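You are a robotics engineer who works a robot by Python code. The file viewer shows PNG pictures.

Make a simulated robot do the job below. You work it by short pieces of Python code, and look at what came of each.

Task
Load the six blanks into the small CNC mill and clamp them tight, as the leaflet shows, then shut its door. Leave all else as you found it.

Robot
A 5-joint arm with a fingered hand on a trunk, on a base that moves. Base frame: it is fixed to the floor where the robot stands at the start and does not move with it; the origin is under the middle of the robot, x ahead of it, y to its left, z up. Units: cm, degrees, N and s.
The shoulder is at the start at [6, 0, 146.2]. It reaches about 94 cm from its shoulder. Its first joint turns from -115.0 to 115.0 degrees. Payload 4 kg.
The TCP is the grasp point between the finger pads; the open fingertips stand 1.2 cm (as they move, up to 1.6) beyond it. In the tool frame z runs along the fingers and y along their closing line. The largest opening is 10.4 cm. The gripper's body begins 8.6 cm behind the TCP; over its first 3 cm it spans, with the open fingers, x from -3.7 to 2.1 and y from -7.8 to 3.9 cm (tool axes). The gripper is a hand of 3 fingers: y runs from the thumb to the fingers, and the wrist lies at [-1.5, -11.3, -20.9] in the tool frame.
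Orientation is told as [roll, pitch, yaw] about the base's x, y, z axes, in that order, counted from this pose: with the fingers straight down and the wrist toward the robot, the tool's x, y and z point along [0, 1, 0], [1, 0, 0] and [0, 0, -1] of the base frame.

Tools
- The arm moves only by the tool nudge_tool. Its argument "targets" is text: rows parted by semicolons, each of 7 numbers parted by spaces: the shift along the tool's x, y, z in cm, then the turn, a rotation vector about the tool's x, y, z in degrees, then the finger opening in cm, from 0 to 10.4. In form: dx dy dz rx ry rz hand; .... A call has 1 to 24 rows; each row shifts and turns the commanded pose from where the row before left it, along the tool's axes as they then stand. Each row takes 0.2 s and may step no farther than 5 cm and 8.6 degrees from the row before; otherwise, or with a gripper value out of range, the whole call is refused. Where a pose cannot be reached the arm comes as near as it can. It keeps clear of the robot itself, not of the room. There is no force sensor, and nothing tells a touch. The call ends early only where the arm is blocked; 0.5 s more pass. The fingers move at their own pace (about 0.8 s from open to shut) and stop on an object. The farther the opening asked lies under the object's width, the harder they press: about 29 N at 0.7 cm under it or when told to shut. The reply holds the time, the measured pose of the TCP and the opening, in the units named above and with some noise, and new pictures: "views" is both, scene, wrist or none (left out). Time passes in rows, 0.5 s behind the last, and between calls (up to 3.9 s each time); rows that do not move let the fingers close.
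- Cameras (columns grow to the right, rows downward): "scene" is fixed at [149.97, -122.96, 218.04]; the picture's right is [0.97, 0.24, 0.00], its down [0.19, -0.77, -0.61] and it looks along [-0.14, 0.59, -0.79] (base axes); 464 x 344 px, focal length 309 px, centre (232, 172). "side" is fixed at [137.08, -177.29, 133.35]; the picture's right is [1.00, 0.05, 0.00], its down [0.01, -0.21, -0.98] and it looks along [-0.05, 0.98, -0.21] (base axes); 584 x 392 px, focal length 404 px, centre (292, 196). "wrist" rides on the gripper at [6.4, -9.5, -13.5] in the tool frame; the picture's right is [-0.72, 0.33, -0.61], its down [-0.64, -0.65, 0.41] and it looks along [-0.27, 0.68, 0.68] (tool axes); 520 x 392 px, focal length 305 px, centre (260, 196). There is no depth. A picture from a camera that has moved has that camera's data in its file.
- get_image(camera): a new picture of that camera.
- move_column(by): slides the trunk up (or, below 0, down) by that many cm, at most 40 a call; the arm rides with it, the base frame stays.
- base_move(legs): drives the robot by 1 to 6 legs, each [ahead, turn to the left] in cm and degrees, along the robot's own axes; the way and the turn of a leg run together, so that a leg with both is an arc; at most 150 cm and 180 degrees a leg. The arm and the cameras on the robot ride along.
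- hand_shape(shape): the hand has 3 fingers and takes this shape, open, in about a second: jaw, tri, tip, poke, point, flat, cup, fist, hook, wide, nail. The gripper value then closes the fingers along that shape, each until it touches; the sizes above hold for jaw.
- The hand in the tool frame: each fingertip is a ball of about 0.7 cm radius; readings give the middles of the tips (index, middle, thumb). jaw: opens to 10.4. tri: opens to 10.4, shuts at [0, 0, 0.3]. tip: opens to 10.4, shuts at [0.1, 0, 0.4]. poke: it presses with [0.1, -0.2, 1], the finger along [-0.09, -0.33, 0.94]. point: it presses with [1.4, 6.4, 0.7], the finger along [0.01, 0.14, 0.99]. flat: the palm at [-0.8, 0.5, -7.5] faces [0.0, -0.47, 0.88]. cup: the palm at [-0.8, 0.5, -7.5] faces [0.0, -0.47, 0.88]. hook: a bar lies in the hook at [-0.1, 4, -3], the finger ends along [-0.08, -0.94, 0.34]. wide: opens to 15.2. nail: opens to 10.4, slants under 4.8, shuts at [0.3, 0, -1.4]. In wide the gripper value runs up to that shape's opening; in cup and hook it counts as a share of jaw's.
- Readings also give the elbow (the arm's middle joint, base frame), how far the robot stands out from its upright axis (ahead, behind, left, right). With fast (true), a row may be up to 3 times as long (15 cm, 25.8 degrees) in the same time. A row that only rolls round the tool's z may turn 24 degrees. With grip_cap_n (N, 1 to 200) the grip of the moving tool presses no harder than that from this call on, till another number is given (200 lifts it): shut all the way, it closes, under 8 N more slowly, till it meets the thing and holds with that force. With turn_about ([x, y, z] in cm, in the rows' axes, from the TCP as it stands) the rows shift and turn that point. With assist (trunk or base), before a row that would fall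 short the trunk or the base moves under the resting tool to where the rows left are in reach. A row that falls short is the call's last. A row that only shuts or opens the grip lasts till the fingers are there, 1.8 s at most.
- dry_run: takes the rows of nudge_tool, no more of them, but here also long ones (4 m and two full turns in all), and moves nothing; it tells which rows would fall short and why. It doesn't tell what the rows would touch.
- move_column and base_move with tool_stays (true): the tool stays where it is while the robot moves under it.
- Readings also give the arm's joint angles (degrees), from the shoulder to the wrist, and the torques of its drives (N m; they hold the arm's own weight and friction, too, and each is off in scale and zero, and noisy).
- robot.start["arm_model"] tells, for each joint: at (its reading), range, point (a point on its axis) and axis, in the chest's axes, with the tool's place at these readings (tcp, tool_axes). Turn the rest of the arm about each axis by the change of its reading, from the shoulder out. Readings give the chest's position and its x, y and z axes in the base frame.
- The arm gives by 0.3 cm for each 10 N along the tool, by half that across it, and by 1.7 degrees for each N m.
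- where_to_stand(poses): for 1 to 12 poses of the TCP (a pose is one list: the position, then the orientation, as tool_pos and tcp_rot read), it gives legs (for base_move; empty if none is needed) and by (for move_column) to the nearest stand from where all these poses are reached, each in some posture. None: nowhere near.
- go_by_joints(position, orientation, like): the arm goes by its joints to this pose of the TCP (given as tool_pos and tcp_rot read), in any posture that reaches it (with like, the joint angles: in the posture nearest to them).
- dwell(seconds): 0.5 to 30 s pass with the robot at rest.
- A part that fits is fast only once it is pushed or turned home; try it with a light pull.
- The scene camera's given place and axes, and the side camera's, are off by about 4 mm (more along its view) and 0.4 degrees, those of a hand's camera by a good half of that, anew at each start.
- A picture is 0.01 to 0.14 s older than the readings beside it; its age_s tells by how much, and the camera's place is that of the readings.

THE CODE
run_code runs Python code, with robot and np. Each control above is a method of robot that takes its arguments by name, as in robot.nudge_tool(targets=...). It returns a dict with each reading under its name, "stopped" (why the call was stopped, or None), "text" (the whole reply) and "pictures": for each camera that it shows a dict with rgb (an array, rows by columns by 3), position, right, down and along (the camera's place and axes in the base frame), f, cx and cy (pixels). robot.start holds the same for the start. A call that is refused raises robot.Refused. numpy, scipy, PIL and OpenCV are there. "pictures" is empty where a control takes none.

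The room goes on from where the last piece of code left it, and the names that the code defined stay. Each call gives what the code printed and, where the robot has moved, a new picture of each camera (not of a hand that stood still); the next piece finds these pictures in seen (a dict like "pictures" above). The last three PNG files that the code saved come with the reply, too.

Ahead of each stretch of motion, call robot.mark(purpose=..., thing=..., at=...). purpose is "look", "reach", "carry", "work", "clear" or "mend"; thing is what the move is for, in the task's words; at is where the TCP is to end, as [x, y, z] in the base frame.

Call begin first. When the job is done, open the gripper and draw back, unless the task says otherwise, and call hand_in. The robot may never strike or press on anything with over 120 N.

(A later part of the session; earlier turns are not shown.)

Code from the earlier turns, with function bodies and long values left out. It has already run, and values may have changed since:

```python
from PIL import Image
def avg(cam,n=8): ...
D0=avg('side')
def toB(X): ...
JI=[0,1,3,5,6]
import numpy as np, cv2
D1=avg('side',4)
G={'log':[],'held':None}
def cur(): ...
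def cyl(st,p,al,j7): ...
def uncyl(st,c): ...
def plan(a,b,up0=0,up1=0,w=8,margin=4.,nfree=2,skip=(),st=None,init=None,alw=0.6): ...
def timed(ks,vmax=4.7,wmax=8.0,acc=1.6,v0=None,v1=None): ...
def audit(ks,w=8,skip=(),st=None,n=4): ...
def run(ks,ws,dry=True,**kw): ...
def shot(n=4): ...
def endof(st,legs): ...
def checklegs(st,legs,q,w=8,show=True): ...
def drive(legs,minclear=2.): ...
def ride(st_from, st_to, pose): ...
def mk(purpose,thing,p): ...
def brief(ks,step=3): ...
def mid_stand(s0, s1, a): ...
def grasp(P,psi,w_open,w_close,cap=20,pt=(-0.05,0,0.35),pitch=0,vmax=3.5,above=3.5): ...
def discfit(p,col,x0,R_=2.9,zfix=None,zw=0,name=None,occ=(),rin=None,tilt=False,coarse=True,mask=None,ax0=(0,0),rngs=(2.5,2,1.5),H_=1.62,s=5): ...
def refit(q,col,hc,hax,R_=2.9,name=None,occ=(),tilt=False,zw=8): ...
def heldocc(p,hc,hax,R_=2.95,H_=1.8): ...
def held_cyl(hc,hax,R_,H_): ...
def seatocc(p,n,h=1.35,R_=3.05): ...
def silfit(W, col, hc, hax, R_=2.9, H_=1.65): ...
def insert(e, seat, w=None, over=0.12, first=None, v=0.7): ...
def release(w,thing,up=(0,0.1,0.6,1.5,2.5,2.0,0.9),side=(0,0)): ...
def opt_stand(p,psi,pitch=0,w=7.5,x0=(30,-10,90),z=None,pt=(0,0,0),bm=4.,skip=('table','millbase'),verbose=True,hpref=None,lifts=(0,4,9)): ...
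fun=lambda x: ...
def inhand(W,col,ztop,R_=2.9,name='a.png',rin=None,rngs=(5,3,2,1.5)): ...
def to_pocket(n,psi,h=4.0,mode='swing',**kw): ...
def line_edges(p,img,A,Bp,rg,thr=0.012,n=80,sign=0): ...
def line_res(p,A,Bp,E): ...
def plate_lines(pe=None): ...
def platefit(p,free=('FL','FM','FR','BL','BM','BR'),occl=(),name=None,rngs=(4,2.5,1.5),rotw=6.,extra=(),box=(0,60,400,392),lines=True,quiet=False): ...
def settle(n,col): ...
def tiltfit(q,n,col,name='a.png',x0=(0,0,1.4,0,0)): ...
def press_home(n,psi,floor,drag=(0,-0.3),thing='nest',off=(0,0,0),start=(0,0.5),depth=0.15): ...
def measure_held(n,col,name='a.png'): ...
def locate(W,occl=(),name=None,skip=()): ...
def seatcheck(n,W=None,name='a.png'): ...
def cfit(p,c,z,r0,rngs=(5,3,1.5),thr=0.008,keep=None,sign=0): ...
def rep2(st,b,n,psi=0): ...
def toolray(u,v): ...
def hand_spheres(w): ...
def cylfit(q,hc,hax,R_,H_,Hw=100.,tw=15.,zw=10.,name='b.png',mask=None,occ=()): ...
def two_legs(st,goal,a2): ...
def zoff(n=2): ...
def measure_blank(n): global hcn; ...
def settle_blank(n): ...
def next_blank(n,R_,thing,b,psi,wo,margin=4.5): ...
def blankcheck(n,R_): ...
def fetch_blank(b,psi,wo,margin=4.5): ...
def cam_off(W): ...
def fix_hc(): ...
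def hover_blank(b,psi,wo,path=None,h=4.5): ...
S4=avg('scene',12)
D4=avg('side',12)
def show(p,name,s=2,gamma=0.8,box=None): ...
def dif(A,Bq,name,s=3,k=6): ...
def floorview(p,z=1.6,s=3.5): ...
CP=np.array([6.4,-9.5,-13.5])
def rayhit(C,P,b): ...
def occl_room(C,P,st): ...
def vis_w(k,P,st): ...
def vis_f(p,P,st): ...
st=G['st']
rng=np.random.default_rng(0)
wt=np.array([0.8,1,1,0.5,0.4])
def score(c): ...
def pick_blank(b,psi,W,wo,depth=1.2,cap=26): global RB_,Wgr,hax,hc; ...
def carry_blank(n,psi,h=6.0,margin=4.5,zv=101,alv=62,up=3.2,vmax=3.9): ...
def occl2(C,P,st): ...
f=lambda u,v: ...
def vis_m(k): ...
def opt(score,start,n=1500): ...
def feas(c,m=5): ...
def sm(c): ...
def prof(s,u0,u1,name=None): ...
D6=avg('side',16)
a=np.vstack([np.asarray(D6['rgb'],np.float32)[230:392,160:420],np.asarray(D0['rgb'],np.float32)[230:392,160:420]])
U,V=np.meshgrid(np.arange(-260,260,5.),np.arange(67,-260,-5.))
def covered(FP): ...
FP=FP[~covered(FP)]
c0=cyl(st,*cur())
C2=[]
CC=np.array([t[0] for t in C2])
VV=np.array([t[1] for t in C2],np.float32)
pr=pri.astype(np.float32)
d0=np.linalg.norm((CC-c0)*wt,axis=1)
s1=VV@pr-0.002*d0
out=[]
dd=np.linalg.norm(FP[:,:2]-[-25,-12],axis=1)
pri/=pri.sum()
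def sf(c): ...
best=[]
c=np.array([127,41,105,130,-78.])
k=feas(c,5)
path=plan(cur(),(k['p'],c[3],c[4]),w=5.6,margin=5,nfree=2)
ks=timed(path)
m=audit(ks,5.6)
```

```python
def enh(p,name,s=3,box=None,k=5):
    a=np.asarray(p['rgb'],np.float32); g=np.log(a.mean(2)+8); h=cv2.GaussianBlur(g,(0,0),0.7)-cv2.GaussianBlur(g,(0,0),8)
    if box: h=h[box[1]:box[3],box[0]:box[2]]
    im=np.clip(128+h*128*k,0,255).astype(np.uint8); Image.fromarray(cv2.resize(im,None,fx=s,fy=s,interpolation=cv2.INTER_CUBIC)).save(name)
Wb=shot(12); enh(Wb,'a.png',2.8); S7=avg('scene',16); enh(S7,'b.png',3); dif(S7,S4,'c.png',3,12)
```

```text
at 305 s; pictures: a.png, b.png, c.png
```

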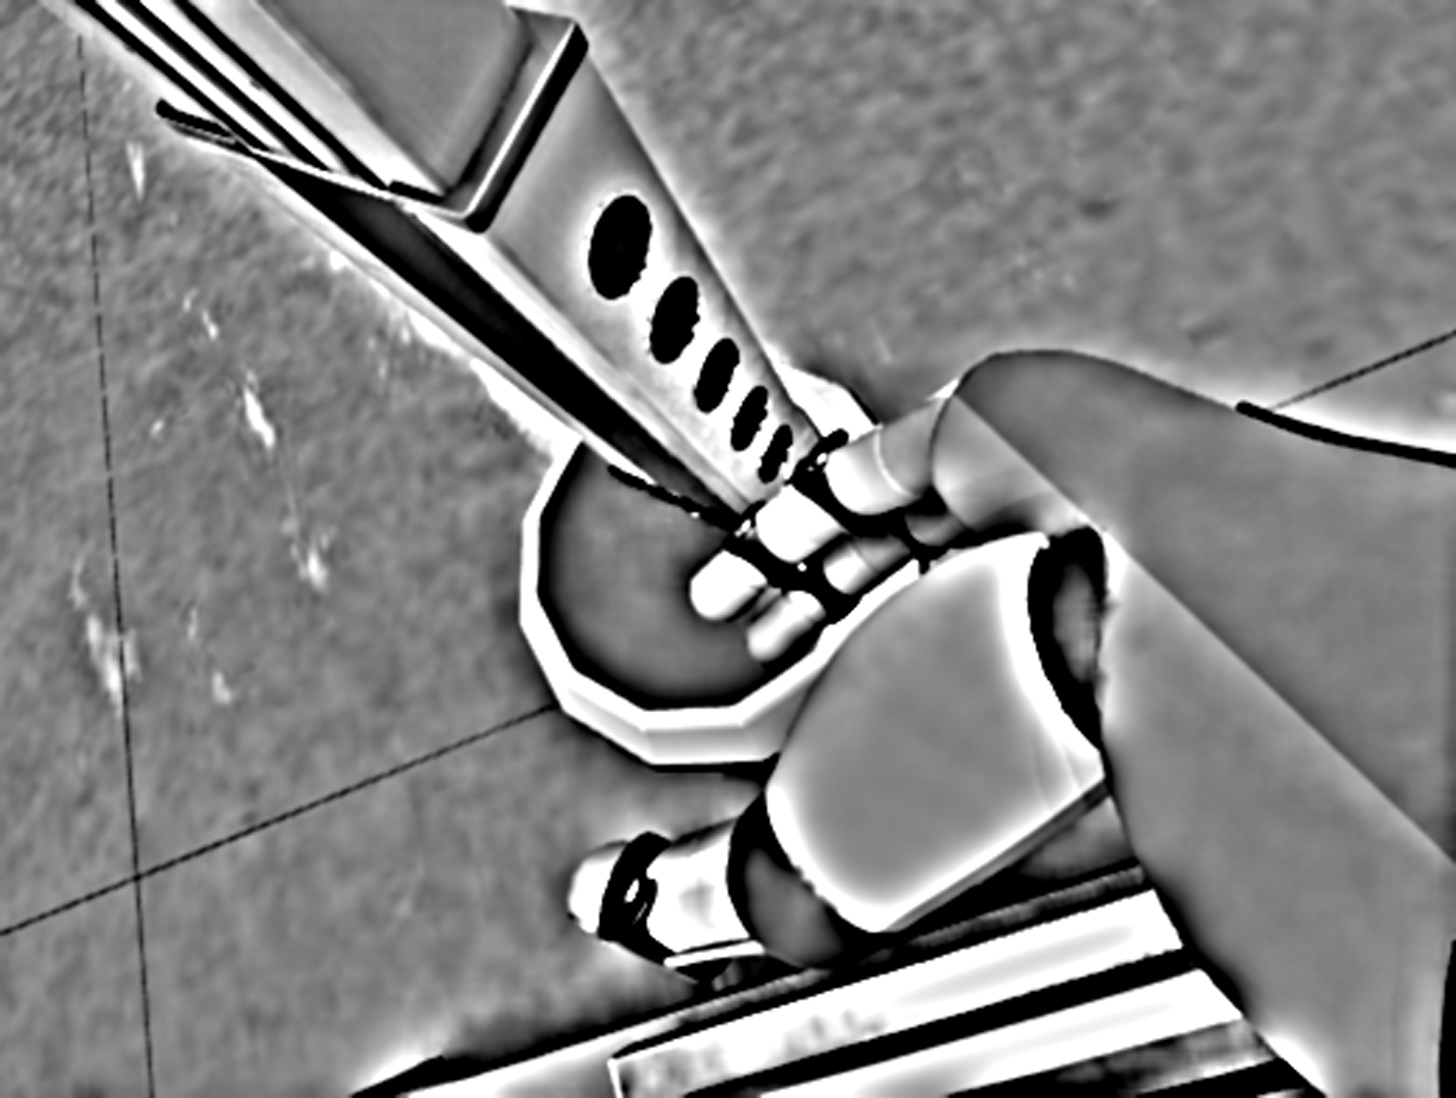

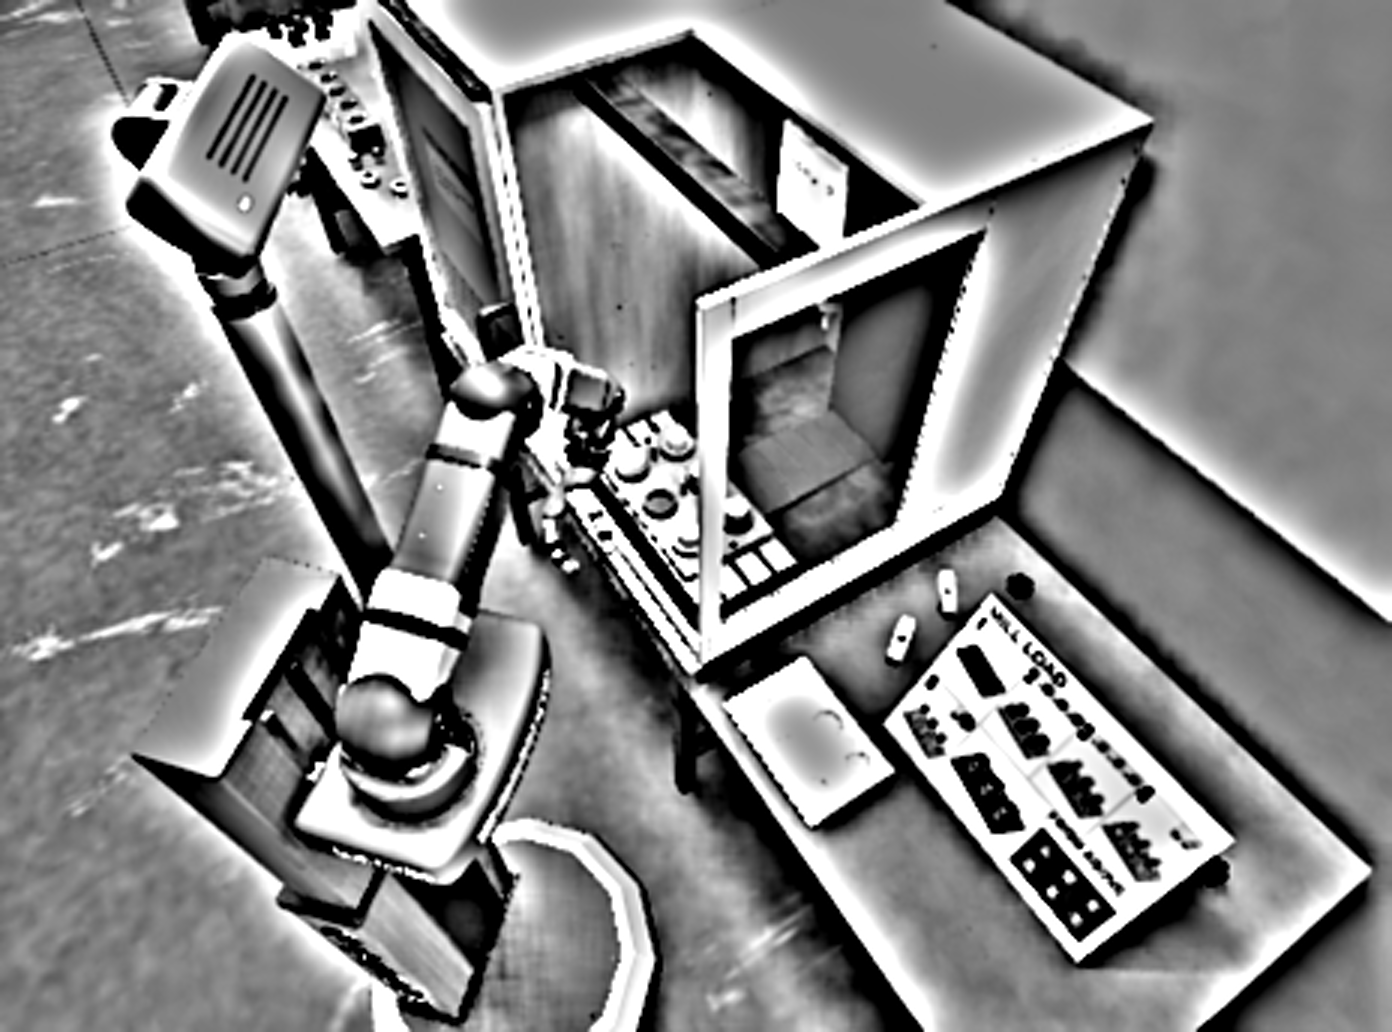

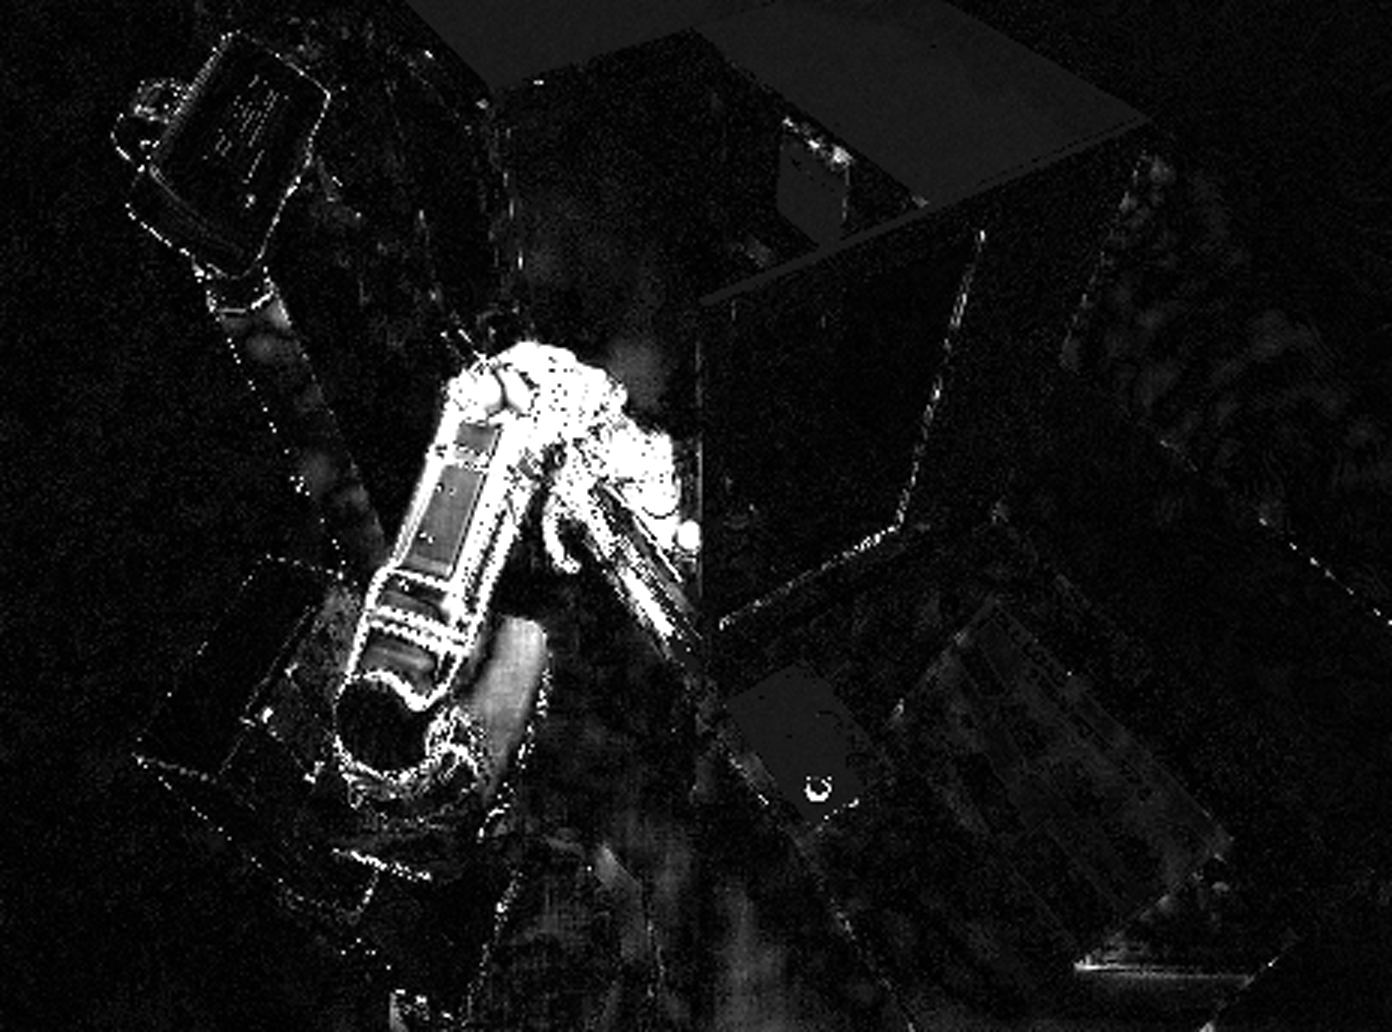

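```python
sh={round(s['t'],1):s for s in G['shots']}
show(sh[267.7],'a.png',5,0.6,box=(170,150,370,370))
print([ (t,s['tips'].round(2).tolist()) for t,s in sh.items() if t>200 and t<275])
for l in G['log'][-32:-12]: print(l['time'],np.round(toB(l['tool_pos']),1),l['width'],np.array(l['joint torques'])[JI])
print([l['text'] for l in G['log'] if abs(l['time']-272.4)<0.05][0])
```

```text
[(202.7, [[0.59, 2.4, 0.37], [-1.15, 2.31, 0.26], [0.06, -2.41, 0.37]]), (204.2, [[0.59, 2.4, 0.37], [-1.15, 2.31, 0.26], [0.06, -2.41, 0.37]]), (206.8, [[0.64, 2.9, 0.42], [-1.07, 3.0, 0.46], [0.08, -3.04, 0.29]]), (217.0, [[0.56, 3.07, 0.34], [-1.05, 3.13, 0.39], [0.01, -3.2, 0.26]]), (219.5, [[0.57, 2.07, 0.44], [-1.12, 1.98, 0.28], [0.05, -2.08, 0.27]]), (226.7, [[0.57, 2.07, 0.44], [-1.12, 1.98, 0.28], [0.05, -2.0, 0.2]]), (228.1, [[0.57, 2.07, 0.44], [-1.12, 1.98, 0.28], [0.05, -2.0, 0.2]]), (230.1, [[0.67, 2.58, 0.31], [-1.16, 2.6, 0.41], [0.0, -2.73, 0.34]]), (234.3, [[0.68, 3.6, 0.36], [-1.07, 3.69, 0.4], [0.07, -3.65, 0.31]]), (236.8, [[0.59, 2.96, 0.4], [-1.14, 2.85, 0.37], [-0.02, -2.72, 0.31]]), (241.4, [[0.59, 2.96, 0.4], [-0.99, 2.77, 0.32], [0.01, -2.79, 0.27]]), (242.7, [[0.59, 2.96, 0.4], [-1.17, 2.85, 0.29], [0.01, -2.79, 0.27]]), (245.2, [[0.59, 3.36, 0.42], [-1.12, 3.37, 0.4], [-0.03, -3.48, 0.24]]), (249.6, [[0.58, 3.67, 0.36], [-1.19, 3.53, 0.34], [-0.03, -3.71, 0.26]]), (252.3, [[0.73, 3.03, 0.33], [-1.12, 2.86, 0.48], [0.09, -2.78, 0.38]]), (257.2, [[0.59, 2.92, 0.35], [-1.12, 2.86, 0.48], [-0.01, -2.89, 0.24]]), (258.4, [[0.59, 2.92, 0.35], [-1.12, 2.86, 0.48], [0.09, -2.79, 0.27]]), (261.1, [[0.62, 3.38, 0.49], [-1.26, 3.35, 0.48], [-0.04, -3.53, 0.34]]), (265.5, [[0.62, 3.38, 0.49], [-1.26, 3.35, 0.48], [-0.04, -3.53, 0.34]]), (267.7, [[0.68, 2.41, 0.46], [-1.12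, 2.43, 0.3], [-0.09, -2.38, 0.33]]), (272.4, [[0.63, 2.12, 0.39], [-1.11, 2.09, 0.31], [0.01, -2.17, 0.29]])]
206.8 [-16.3  17.7 101.5] 4.49 [  0.55 -19.25  -5.62  -0.71  -0.05]
209.9 [  5.3 -17.1  95.1] 4.78 [  0.79 -16.62  -2.35  -0.8   -0.02]
215.1 [25.4  0.1 95.1] 4.78 [  0.09 -16.78  -2.6   -0.8    0.06]
217.0 [26.  13.1 86.3] 4.81 [  0.87 -20.3   -4.19  -0.67  -0.05]
219.5 [25.9 13.1 81.3] 2.87 [  0.69 -20.9   -4.16  -0.85  -0.04]
223.1 [ -3.5 -10.6 100.6] 2.83 [  0.72 -13.66  -2.91  -0.47   0.01]
226.7 [-35.6  18.1  97.7] 2.82 [  0.72 -24.78  -7.9   -0.87  -0.04]
228.1 [-35.3  18.   95.9] 2.83 [  0.3  -17.85  -4.51   0.22  -0.05]
230.1 [-35.1  17.9 101.3] 3.68 [  0.4  -23.9   -7.85  -0.66   0.04]
234.3 [10.   4.9 86.2] 5.83 [  0.55 -17.64  -2.32  -0.79   0.02]
236.8 [10.2  5.3 81.6] 4.12 [  0.06 -18.91  -1.61  -0.86   0.01]
241.4 [-25.6  17.9  97.9] 4.18 [  0.83 -23.35  -7.92  -0.88   0.01]
242.7 [-25.5  18.1  95.8] 4.12 [  0.89 -23.49  -7.36  -1.04   0.07]
245.2 [-25.6  18.  101.4] 5.39 [  0.52 -22.12  -7.29  -0.67   0.05]
249.6 [11.1 12.6 86.4] 5.77 [ -0.01 -19.76  -3.19  -0.81   0.08]
252.3 [10.2 13.3 81.4] 4.12 [  0.52 -20.05  -3.13  -0.73  -0.02]
257.2 [-35.4   8.5  97.9] 4.08 [  0.11 -23.58  -7.16  -1.04   0.  ]
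258.4 [-35.3   8.6  95.8] 4.1 [  0.77 -22.62  -6.49  -0.77  -0.01]
261.1 [-35.3   8.6 101.3] 5.39 [  0.58 -21.51  -6.88  -0.67   0.  ]
265.5 [17.9 13.1 86.4] 5.38 [  0.32 -19.76  -3.82  -0.86   0.  ]
time: 272.4
tool_pos: [120.98, -27.97, 97.85]
tcp_rot: [-11.5, 0.1, 95.5]
width: 3.04
shape: jaw
fingertips: [[0.63, 2.12, 0.39], [-1.11, 2.09, 0.31], [0.01, -2.17, 0.29]]
joint angles: [-82.3, 55.5, 0.0, 94.8, 0.0, -8.6, -18.8]
joint torques: [0.47, -19.88, 0.2, -5.81, -0.04, -0.66, 0.01]
elbow: [115.95, -59.82, 147.36]
joints allow a turn about the tool's z of: [0.0, 0.0]
trunk travel left (down, up): [-82.8, 16.2]
robot x, y, heading: [105.08, -89.76, -1.4]
stands out: [28.6, 28.6, 68.1, 32.6]
chest position: [105.01, -89.63, 131.51]
chest axes: [[0.9996, -0.0295, 0.0], [0.0295, 0.9996, -0.0002], [0.0, 0.0002, 1.0]]
at 305 s; pictures: a.png
```

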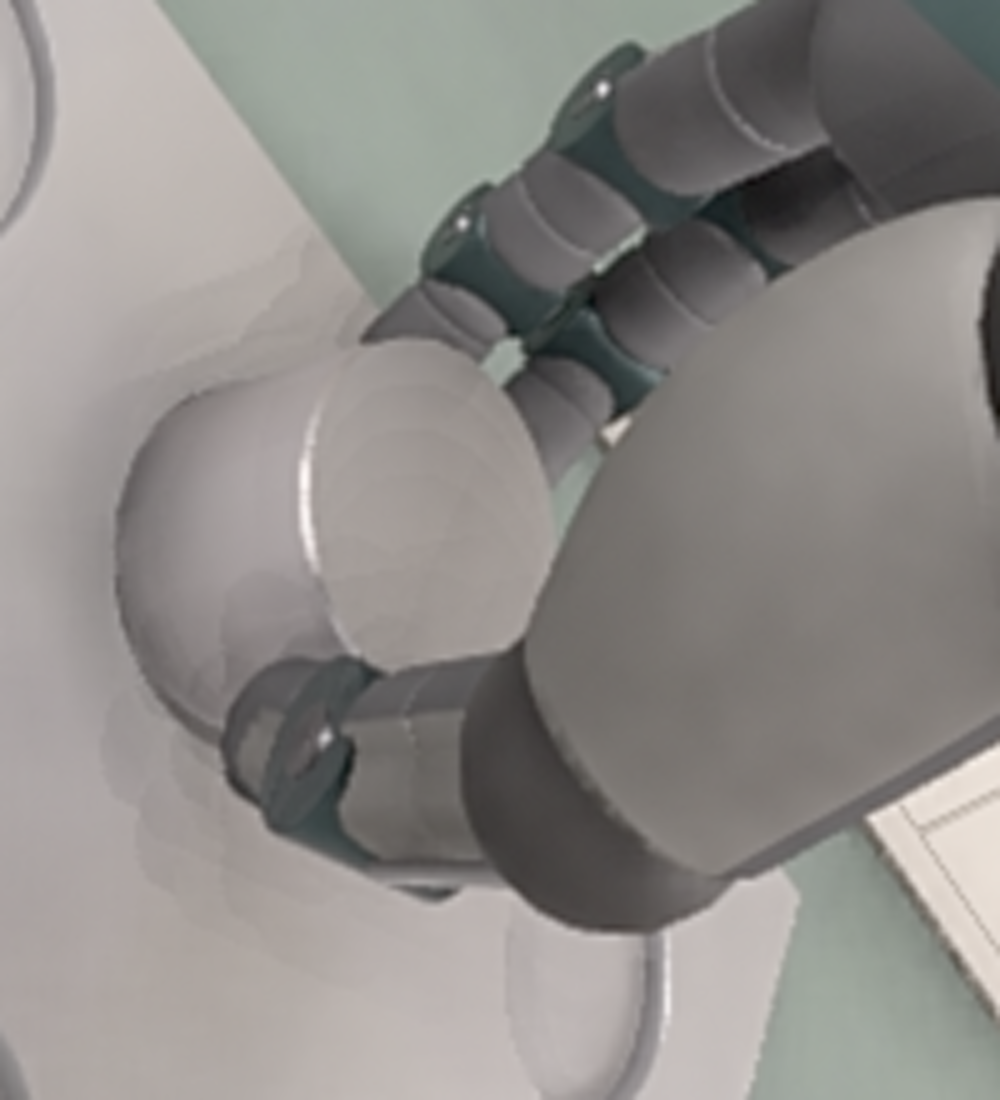

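```python
legs=[[-48,0]]
print(checklegs(G['st'],legs,G['q'],G['w']))
e_=endof(G['st'],legs); mk('mend','uncover the floor under the base to find the dropped blank',ride(G['st'],e_,cur())[0])
st_old=G['st'].copy(); drive(legs)
S8=avg('scene',12); D8=avg('side',12); W=shot(8)
show(S8,'a.png',3,0.7); show(W,'b.png',2.5,0.7); show(D8,'c.png',2.5,0.7)
```

```text
legs [[-48, 0]] end [-29.76 -79.5   42.6  131.49] shoulder [-25.35 -75.44 131.49] body (18.4, 'leg1', [6.0, -47.0, 43.0, 131.0]) arm (3.4, 'handle', 20, [-11.0, -62.0, 43.0, 131.0])
3.4
legs [[-48, 0]] end [-29.76 -79.5   42.6  131.49] shoulder [-25.35 -75.44 131.49] body (18.4, 'leg1', [6.0, -47.0, 43.0, 131.0]) arm (3.4, 'handle', 20, [-11.0, -62.0, 43.0, 131.0])
t 307.3 stopped None tcp [-51.55 -43.89 104.94] meas-cmd [0. 0. 0.] rot err [0. 0. 0.] w 5.53 q [-89.1  59.5  78.6  81.8 -77.8] al 129.9 th 41.9 tq [  1.02 -20.67  -5.44   0.85  -0.09] st [-31.07 -80.47  42.8  131.48]
at 307 s; pictures: scene, wrist, side, a.png, b.png, c.png
```

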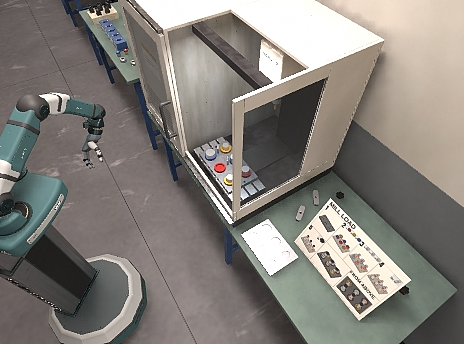

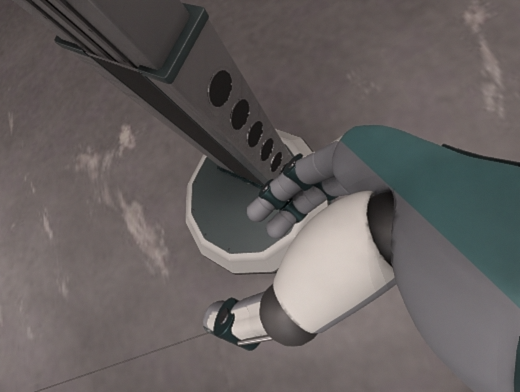

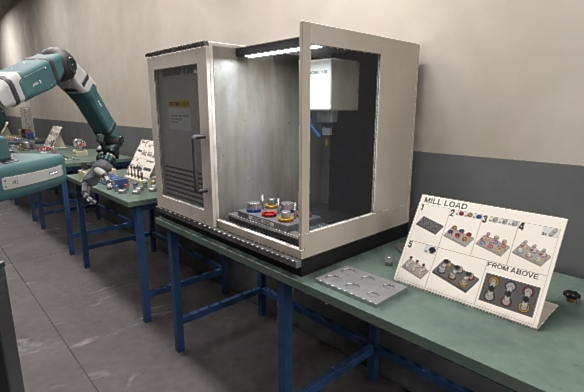

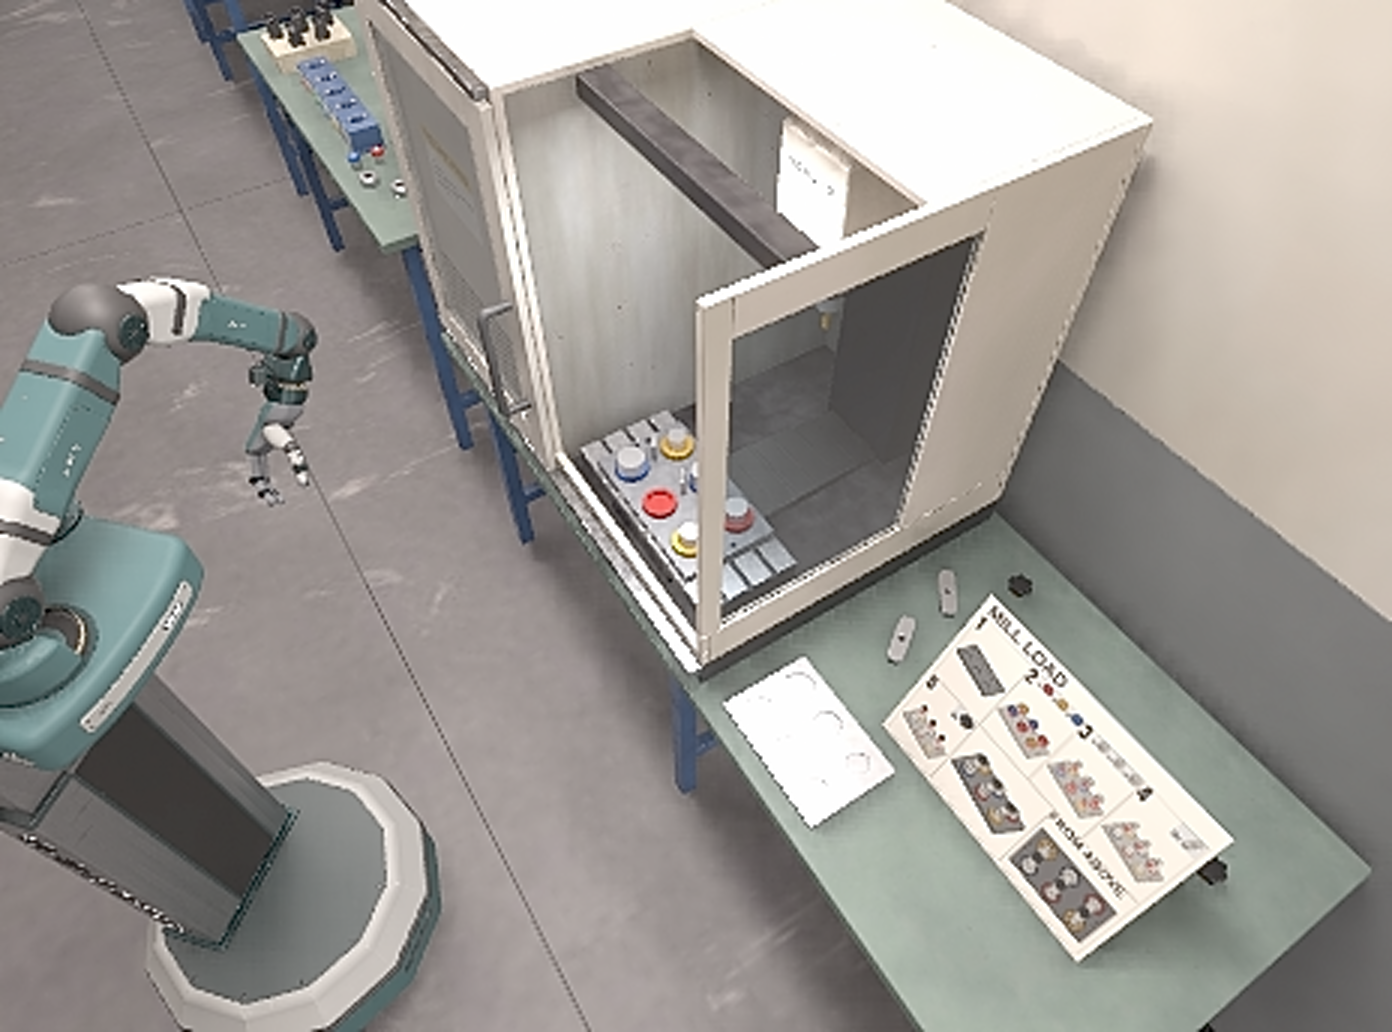

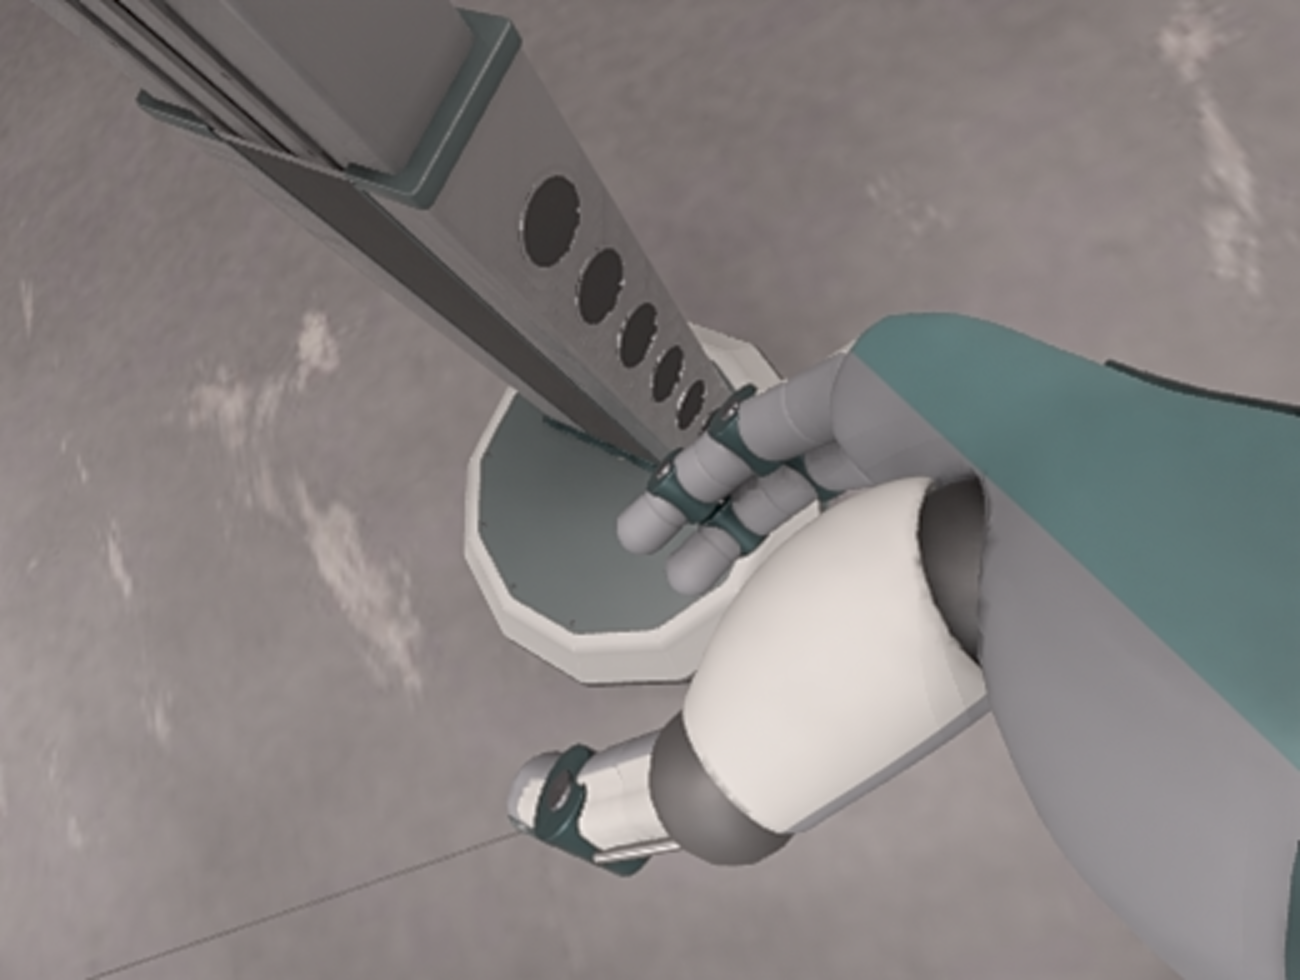

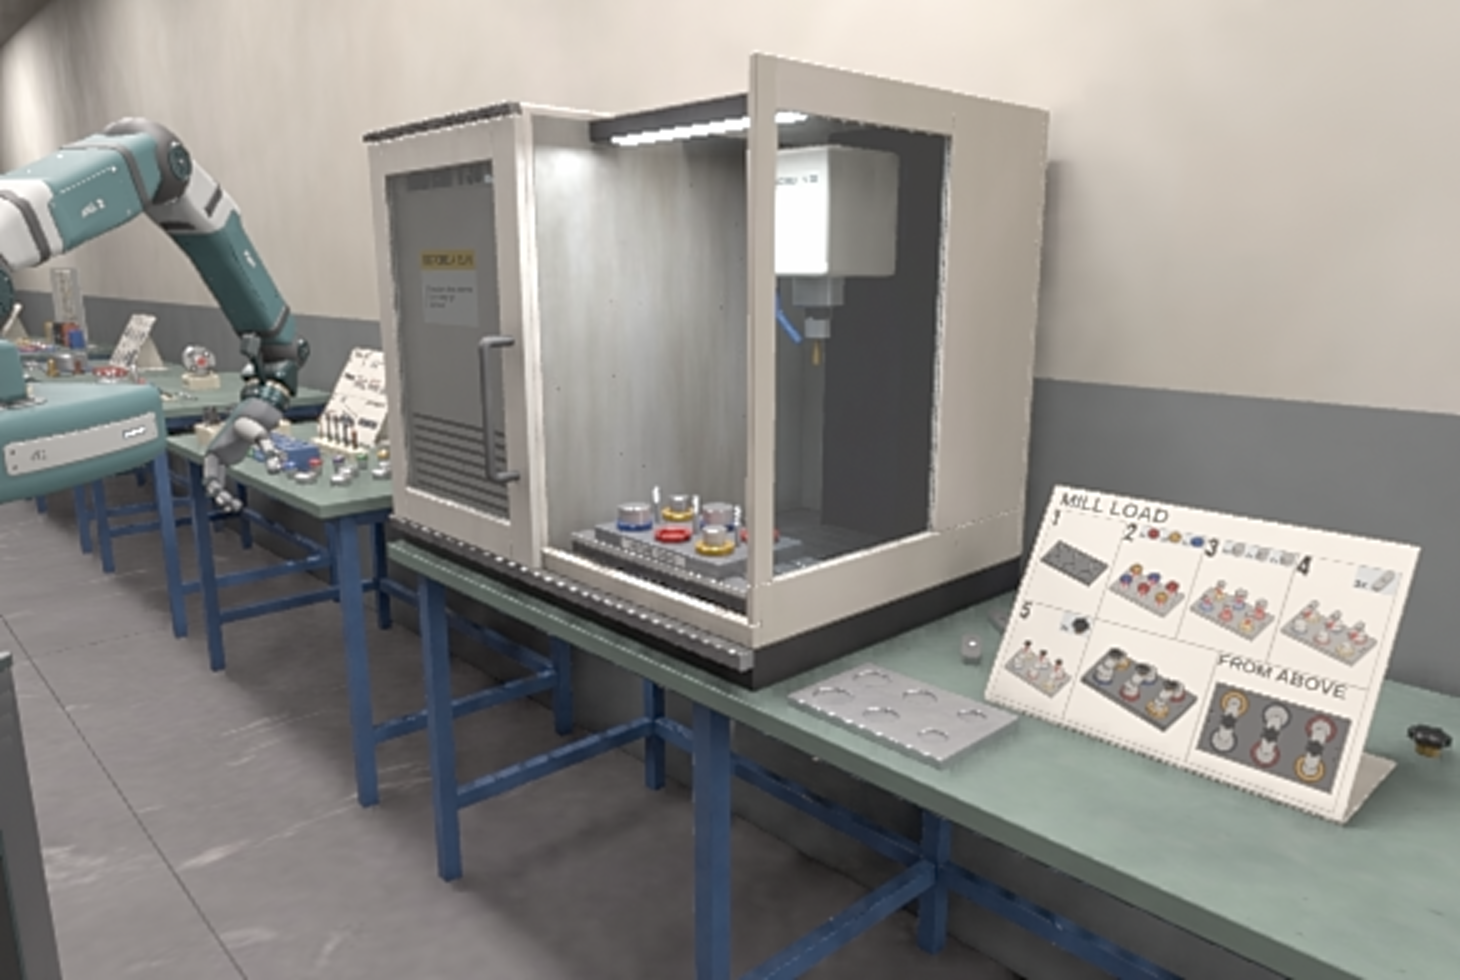

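```python
dif(D8,D0,'a.png',2.5,14); enh(D8,'b.png',3.5,box=(0,170,420,392),k=4); enh(S8,'c.png',3.5,box=(0,0,330,344),k=6)
```

```text
at 307 s; pictures: a.png, b.png, c.png
```

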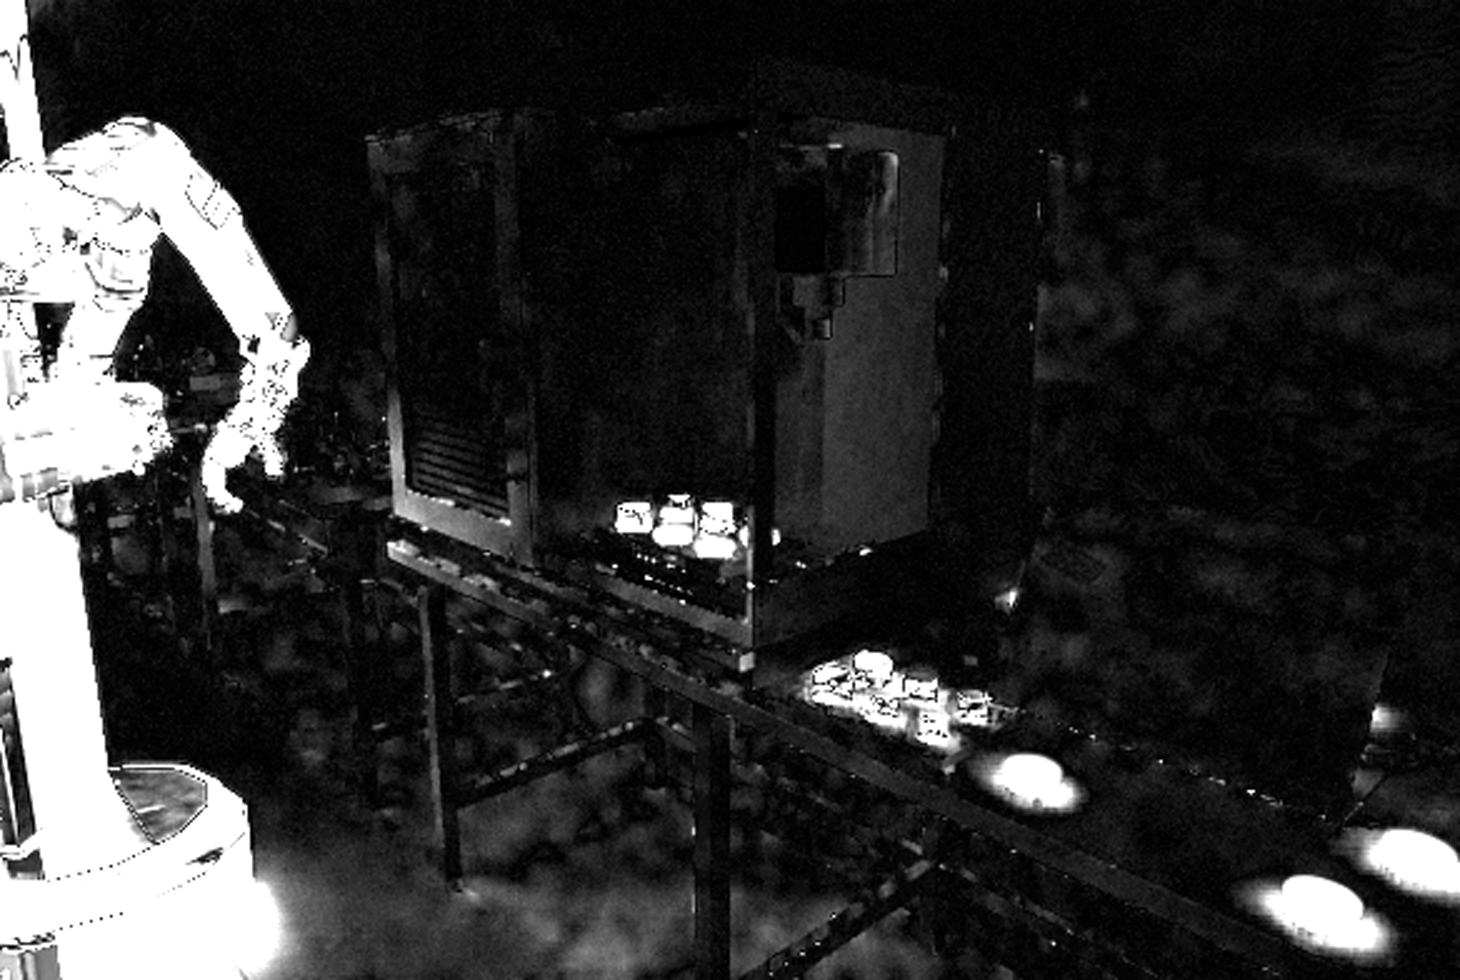

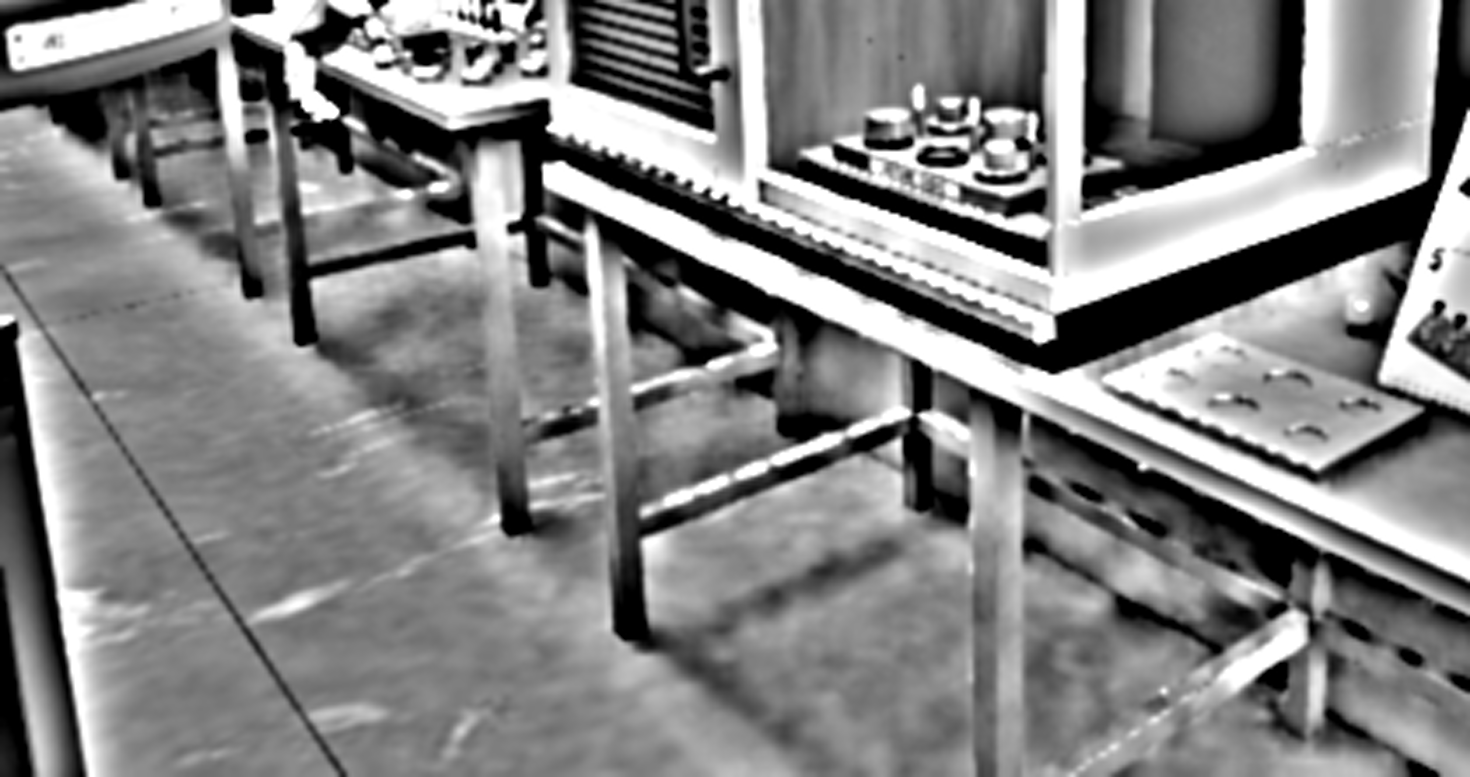

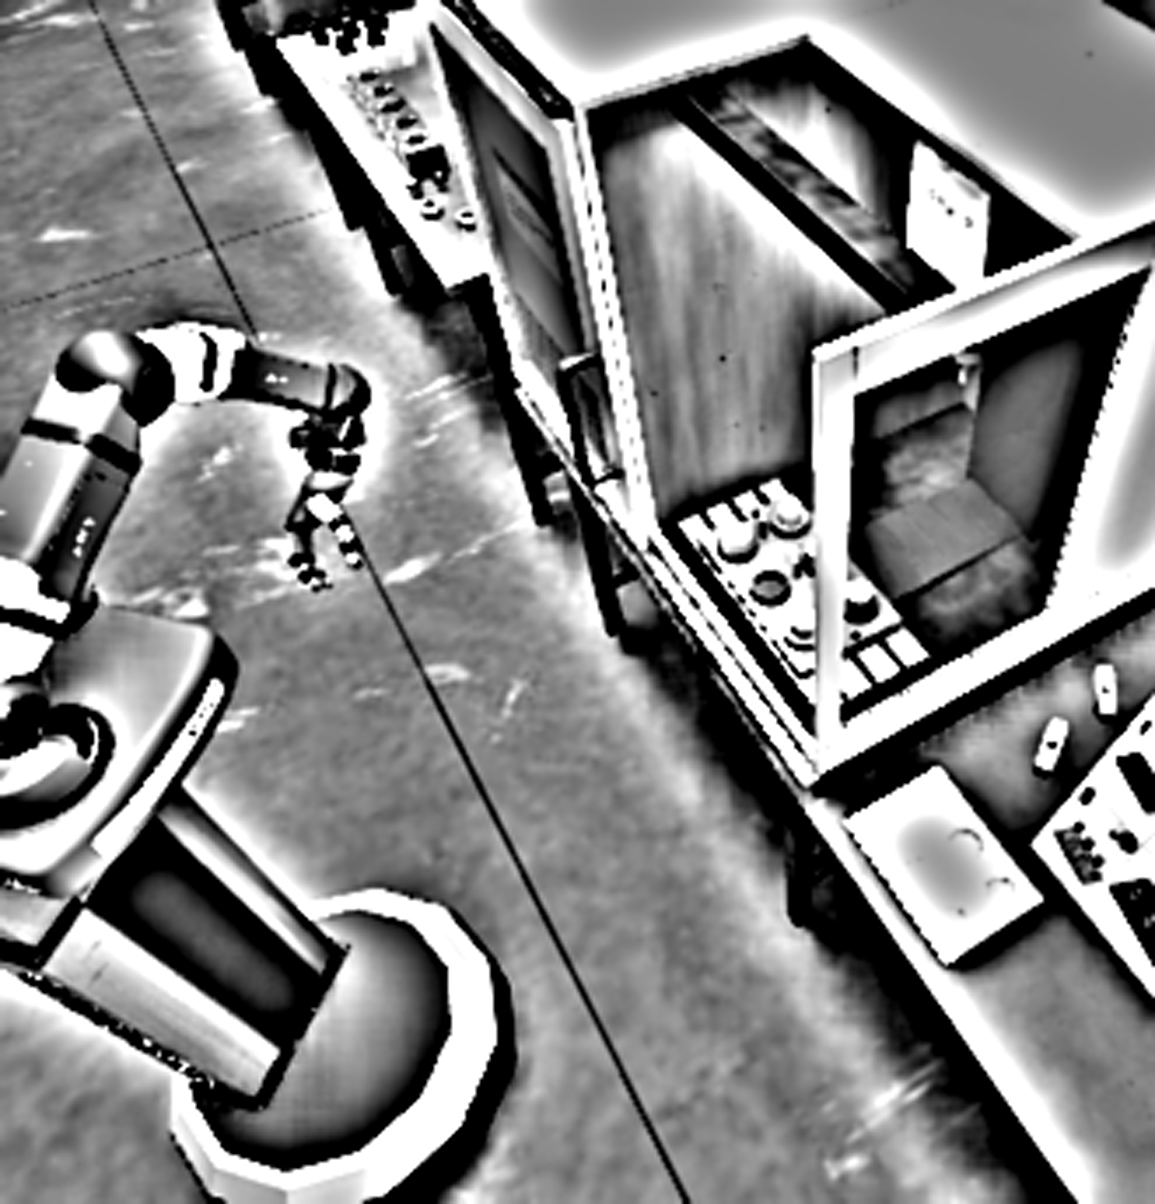

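```python
st=G['st']
U,V=np.meshgrid(np.arange(-300,300,4.),np.arange(67,-300,-4.)); FP0=np.stack([U.ravel(),V.ravel(),U.ravel()*0+2],1)
def covered(FP):
    cov=np.zeros(len(FP),bool)
    for p,s_ in ((S4,st_old),(D4,st_old),(S8,st),(D8,st)): cov|=vis_f(p,FP,s_)&~occl2(toB(p['position']),FP,s_)
    for s in [s for s in G['shots'] if s['t']>275]:
        s_=st_old if s['t']<306 else st
        cov|=vis_w(dict(p=s['tp'],R=s['tR']),FP,s_)&~occl2(s['tp']+s['tR']@CP,FP,s_)&(np.linalg.norm(FP-s['tp'],axis=1)<300)
    return cov
cv_=covered(FP0); im=cv2.resize((cv_.reshape(U.shape)*200).astype(np.uint8),None,fx=8,fy=8,interpolation=0); im=np.dstack([im]*3).copy()
f=lambda u,v:(int((u+300)*2),int((68-v)*2)); cv2.rectangle(im,f(-104,66),f(79,-3),(0,255,255),1); cv2.circle(im,f(*st[:2]),57,(255,255,0),1)
for u in range(-300,300,50): cv2.putText(im,str(u),f(u,-290),0,0.4,(255,0,0))
Image.fromarray(im).save('a.png')
FP=FP0[~cv_]; dd=np.linalg.norm(FP[:,:2]-[10,-5],axis=1); pri=np.exp(-dd/90)/(dd+20); pri[FP[:,1]<-120]*=0.3; pri/=pri.sum()
c0=cyl(st,*cur())
def sf(c):
    k=feas(c,6); return -9 if k is None else (vis_w(k,FP,st)&~occl2(k['p']+k['R']@CP,FP,st))@pri-0.001*np.linalg.norm((c-c0)*wt)
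for s0 in ([45,45,95,35,0],[60,45,95,45,60],[60,45,95,45,-60],[80,45,100,110,-100]):
    c,sc=opt(sf,s0,400); k=uncyl(st,c); print(c.round(0),round(sc,2),(vis_w(k,FP,st)&~occl2(k['p']+k['R']@CP,FP,st))@pri,k['p'],k['q'])
```

```text
[ 17.  39.  93.  33. -90.] 0.48 0.5804222931268375 [ 10.99 -65.23  93.19] [ 21.12  67.98 138.67 -83.33 -90.36]
[52. 35. 91. 41. 62.] 0.53 0.6214016247083455 [ -4.92 -48.43  90.73] [ -3.14  72.11 140.19 -81.4   62.31]
[ 17.  60. 105.  37. -88.] 0.47 0.5736506594978199 [ 30.55 -59.44 104.61] [ 22.96  45.58 115.5  -33.66 -88.  ]
[  79.   47.  109.  139. -116.] 0.07 0.11229287207501917 [-17.66 -29.96 109.45] [ -40.87   67.82   54.47  106.8  -116.28]
at 307 s; pictures: a.png
```

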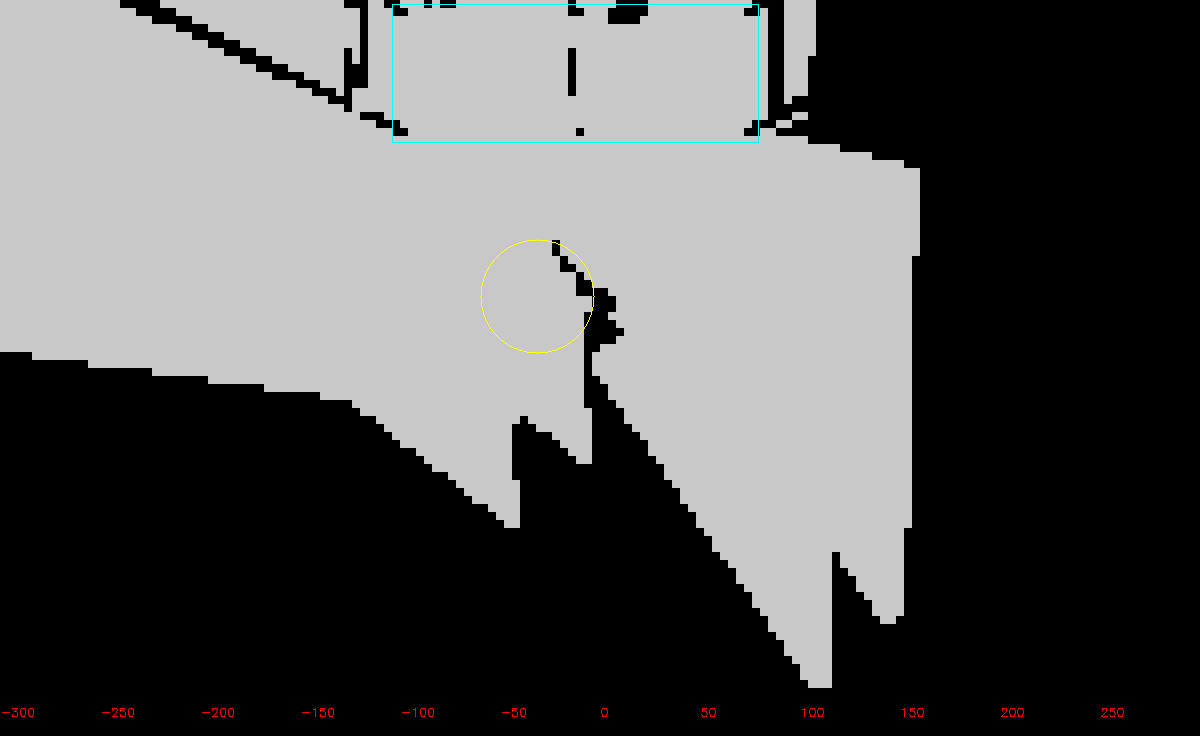

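```python
pri=np.exp(-dd/90)/(dd+20); pri[FP[:,1]<-120]*=0.3; pri[FP[:,1]>60]*=10; pri/=pri.sum()
best=[]
for s0 in ([45,45,95,35,0],[60,45,95,45,60],[60,45,95,45,-60],[30,45,95,35,-80]):
    c,sc=opt(sf,s0,400); k=uncyl(st,c); best.append((sc,c)); print(c.round(0),round(sc,2),(vis_w(k,FP,st)&~occl2(k['p']+k['R']@CP,FP,st))@pri,k['p'],k['q'])
```

```text
[ 44.  36.  79.  30. -25.] 0.42 0.5101355223648099 [ -0.97 -51.22  79.35] [ -1.85  92.74 120.36 -93.28 -25.44]
[56. 36. 89. 36. 66.] 0.56 0.6518960565652696 [ -6.32 -46.7   89.08] [ -6.66  79.51 135.6  -89.45  66.36]
[ 56.  43.  96.  32. -59.] 0.41 0.4844726862338862 [ -2.74 -40.32  96.25] [-16.59  57.11 137.71 -72.37 -58.54]
[  27.   41.   86.   35. -115.] 0.48 0.58102140847847 [ 10.09 -57.32  86.11] [  10.07   81.07  124.92  -80.9  -115.09]
at 307 s; pictures: none, as the robot has not moved
```

```python
wl=(FP[:,1]>56)&(FP[:,0]>-20)&(FP[:,0]<200); ra=(FP[:,1]>-10)&(FP[:,0]>80)&(FP[:,0]<200); w0=(FP[:,1]>56)&(FP[:,0]>-5)&(FP[:,0]<25)
for c in ([27,41,86,35,-115],[30,42,88,35,-110],[56,36,89,36,66],[35,42,88,33,-100]):
    k=feas(np.array(c,float),5); v=vis_w(k,FP,st)&~occl2(k['p']+k['R']@CP,FP,st); print(c,v[wl].mean().round(2),v[ra].mean().round(2),v[w0].mean().round(2),v@pri)
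```

```text
[27, 41, 86, 35, -115] 0.81 0.91 1.0 0.5821055707185339
[30, 42, 88, 35, -110] 0.76 0.9 0.85 0.5504946675382791
[56, 36, 89, 36, 66] 0.76 0.86 1.0 0.6515443794942395
[35, 42, 88, 33, -100] 0.72 0.9 0.62 0.5027463625638486
at 307 s; pictures: none, as the robot has not moved
```

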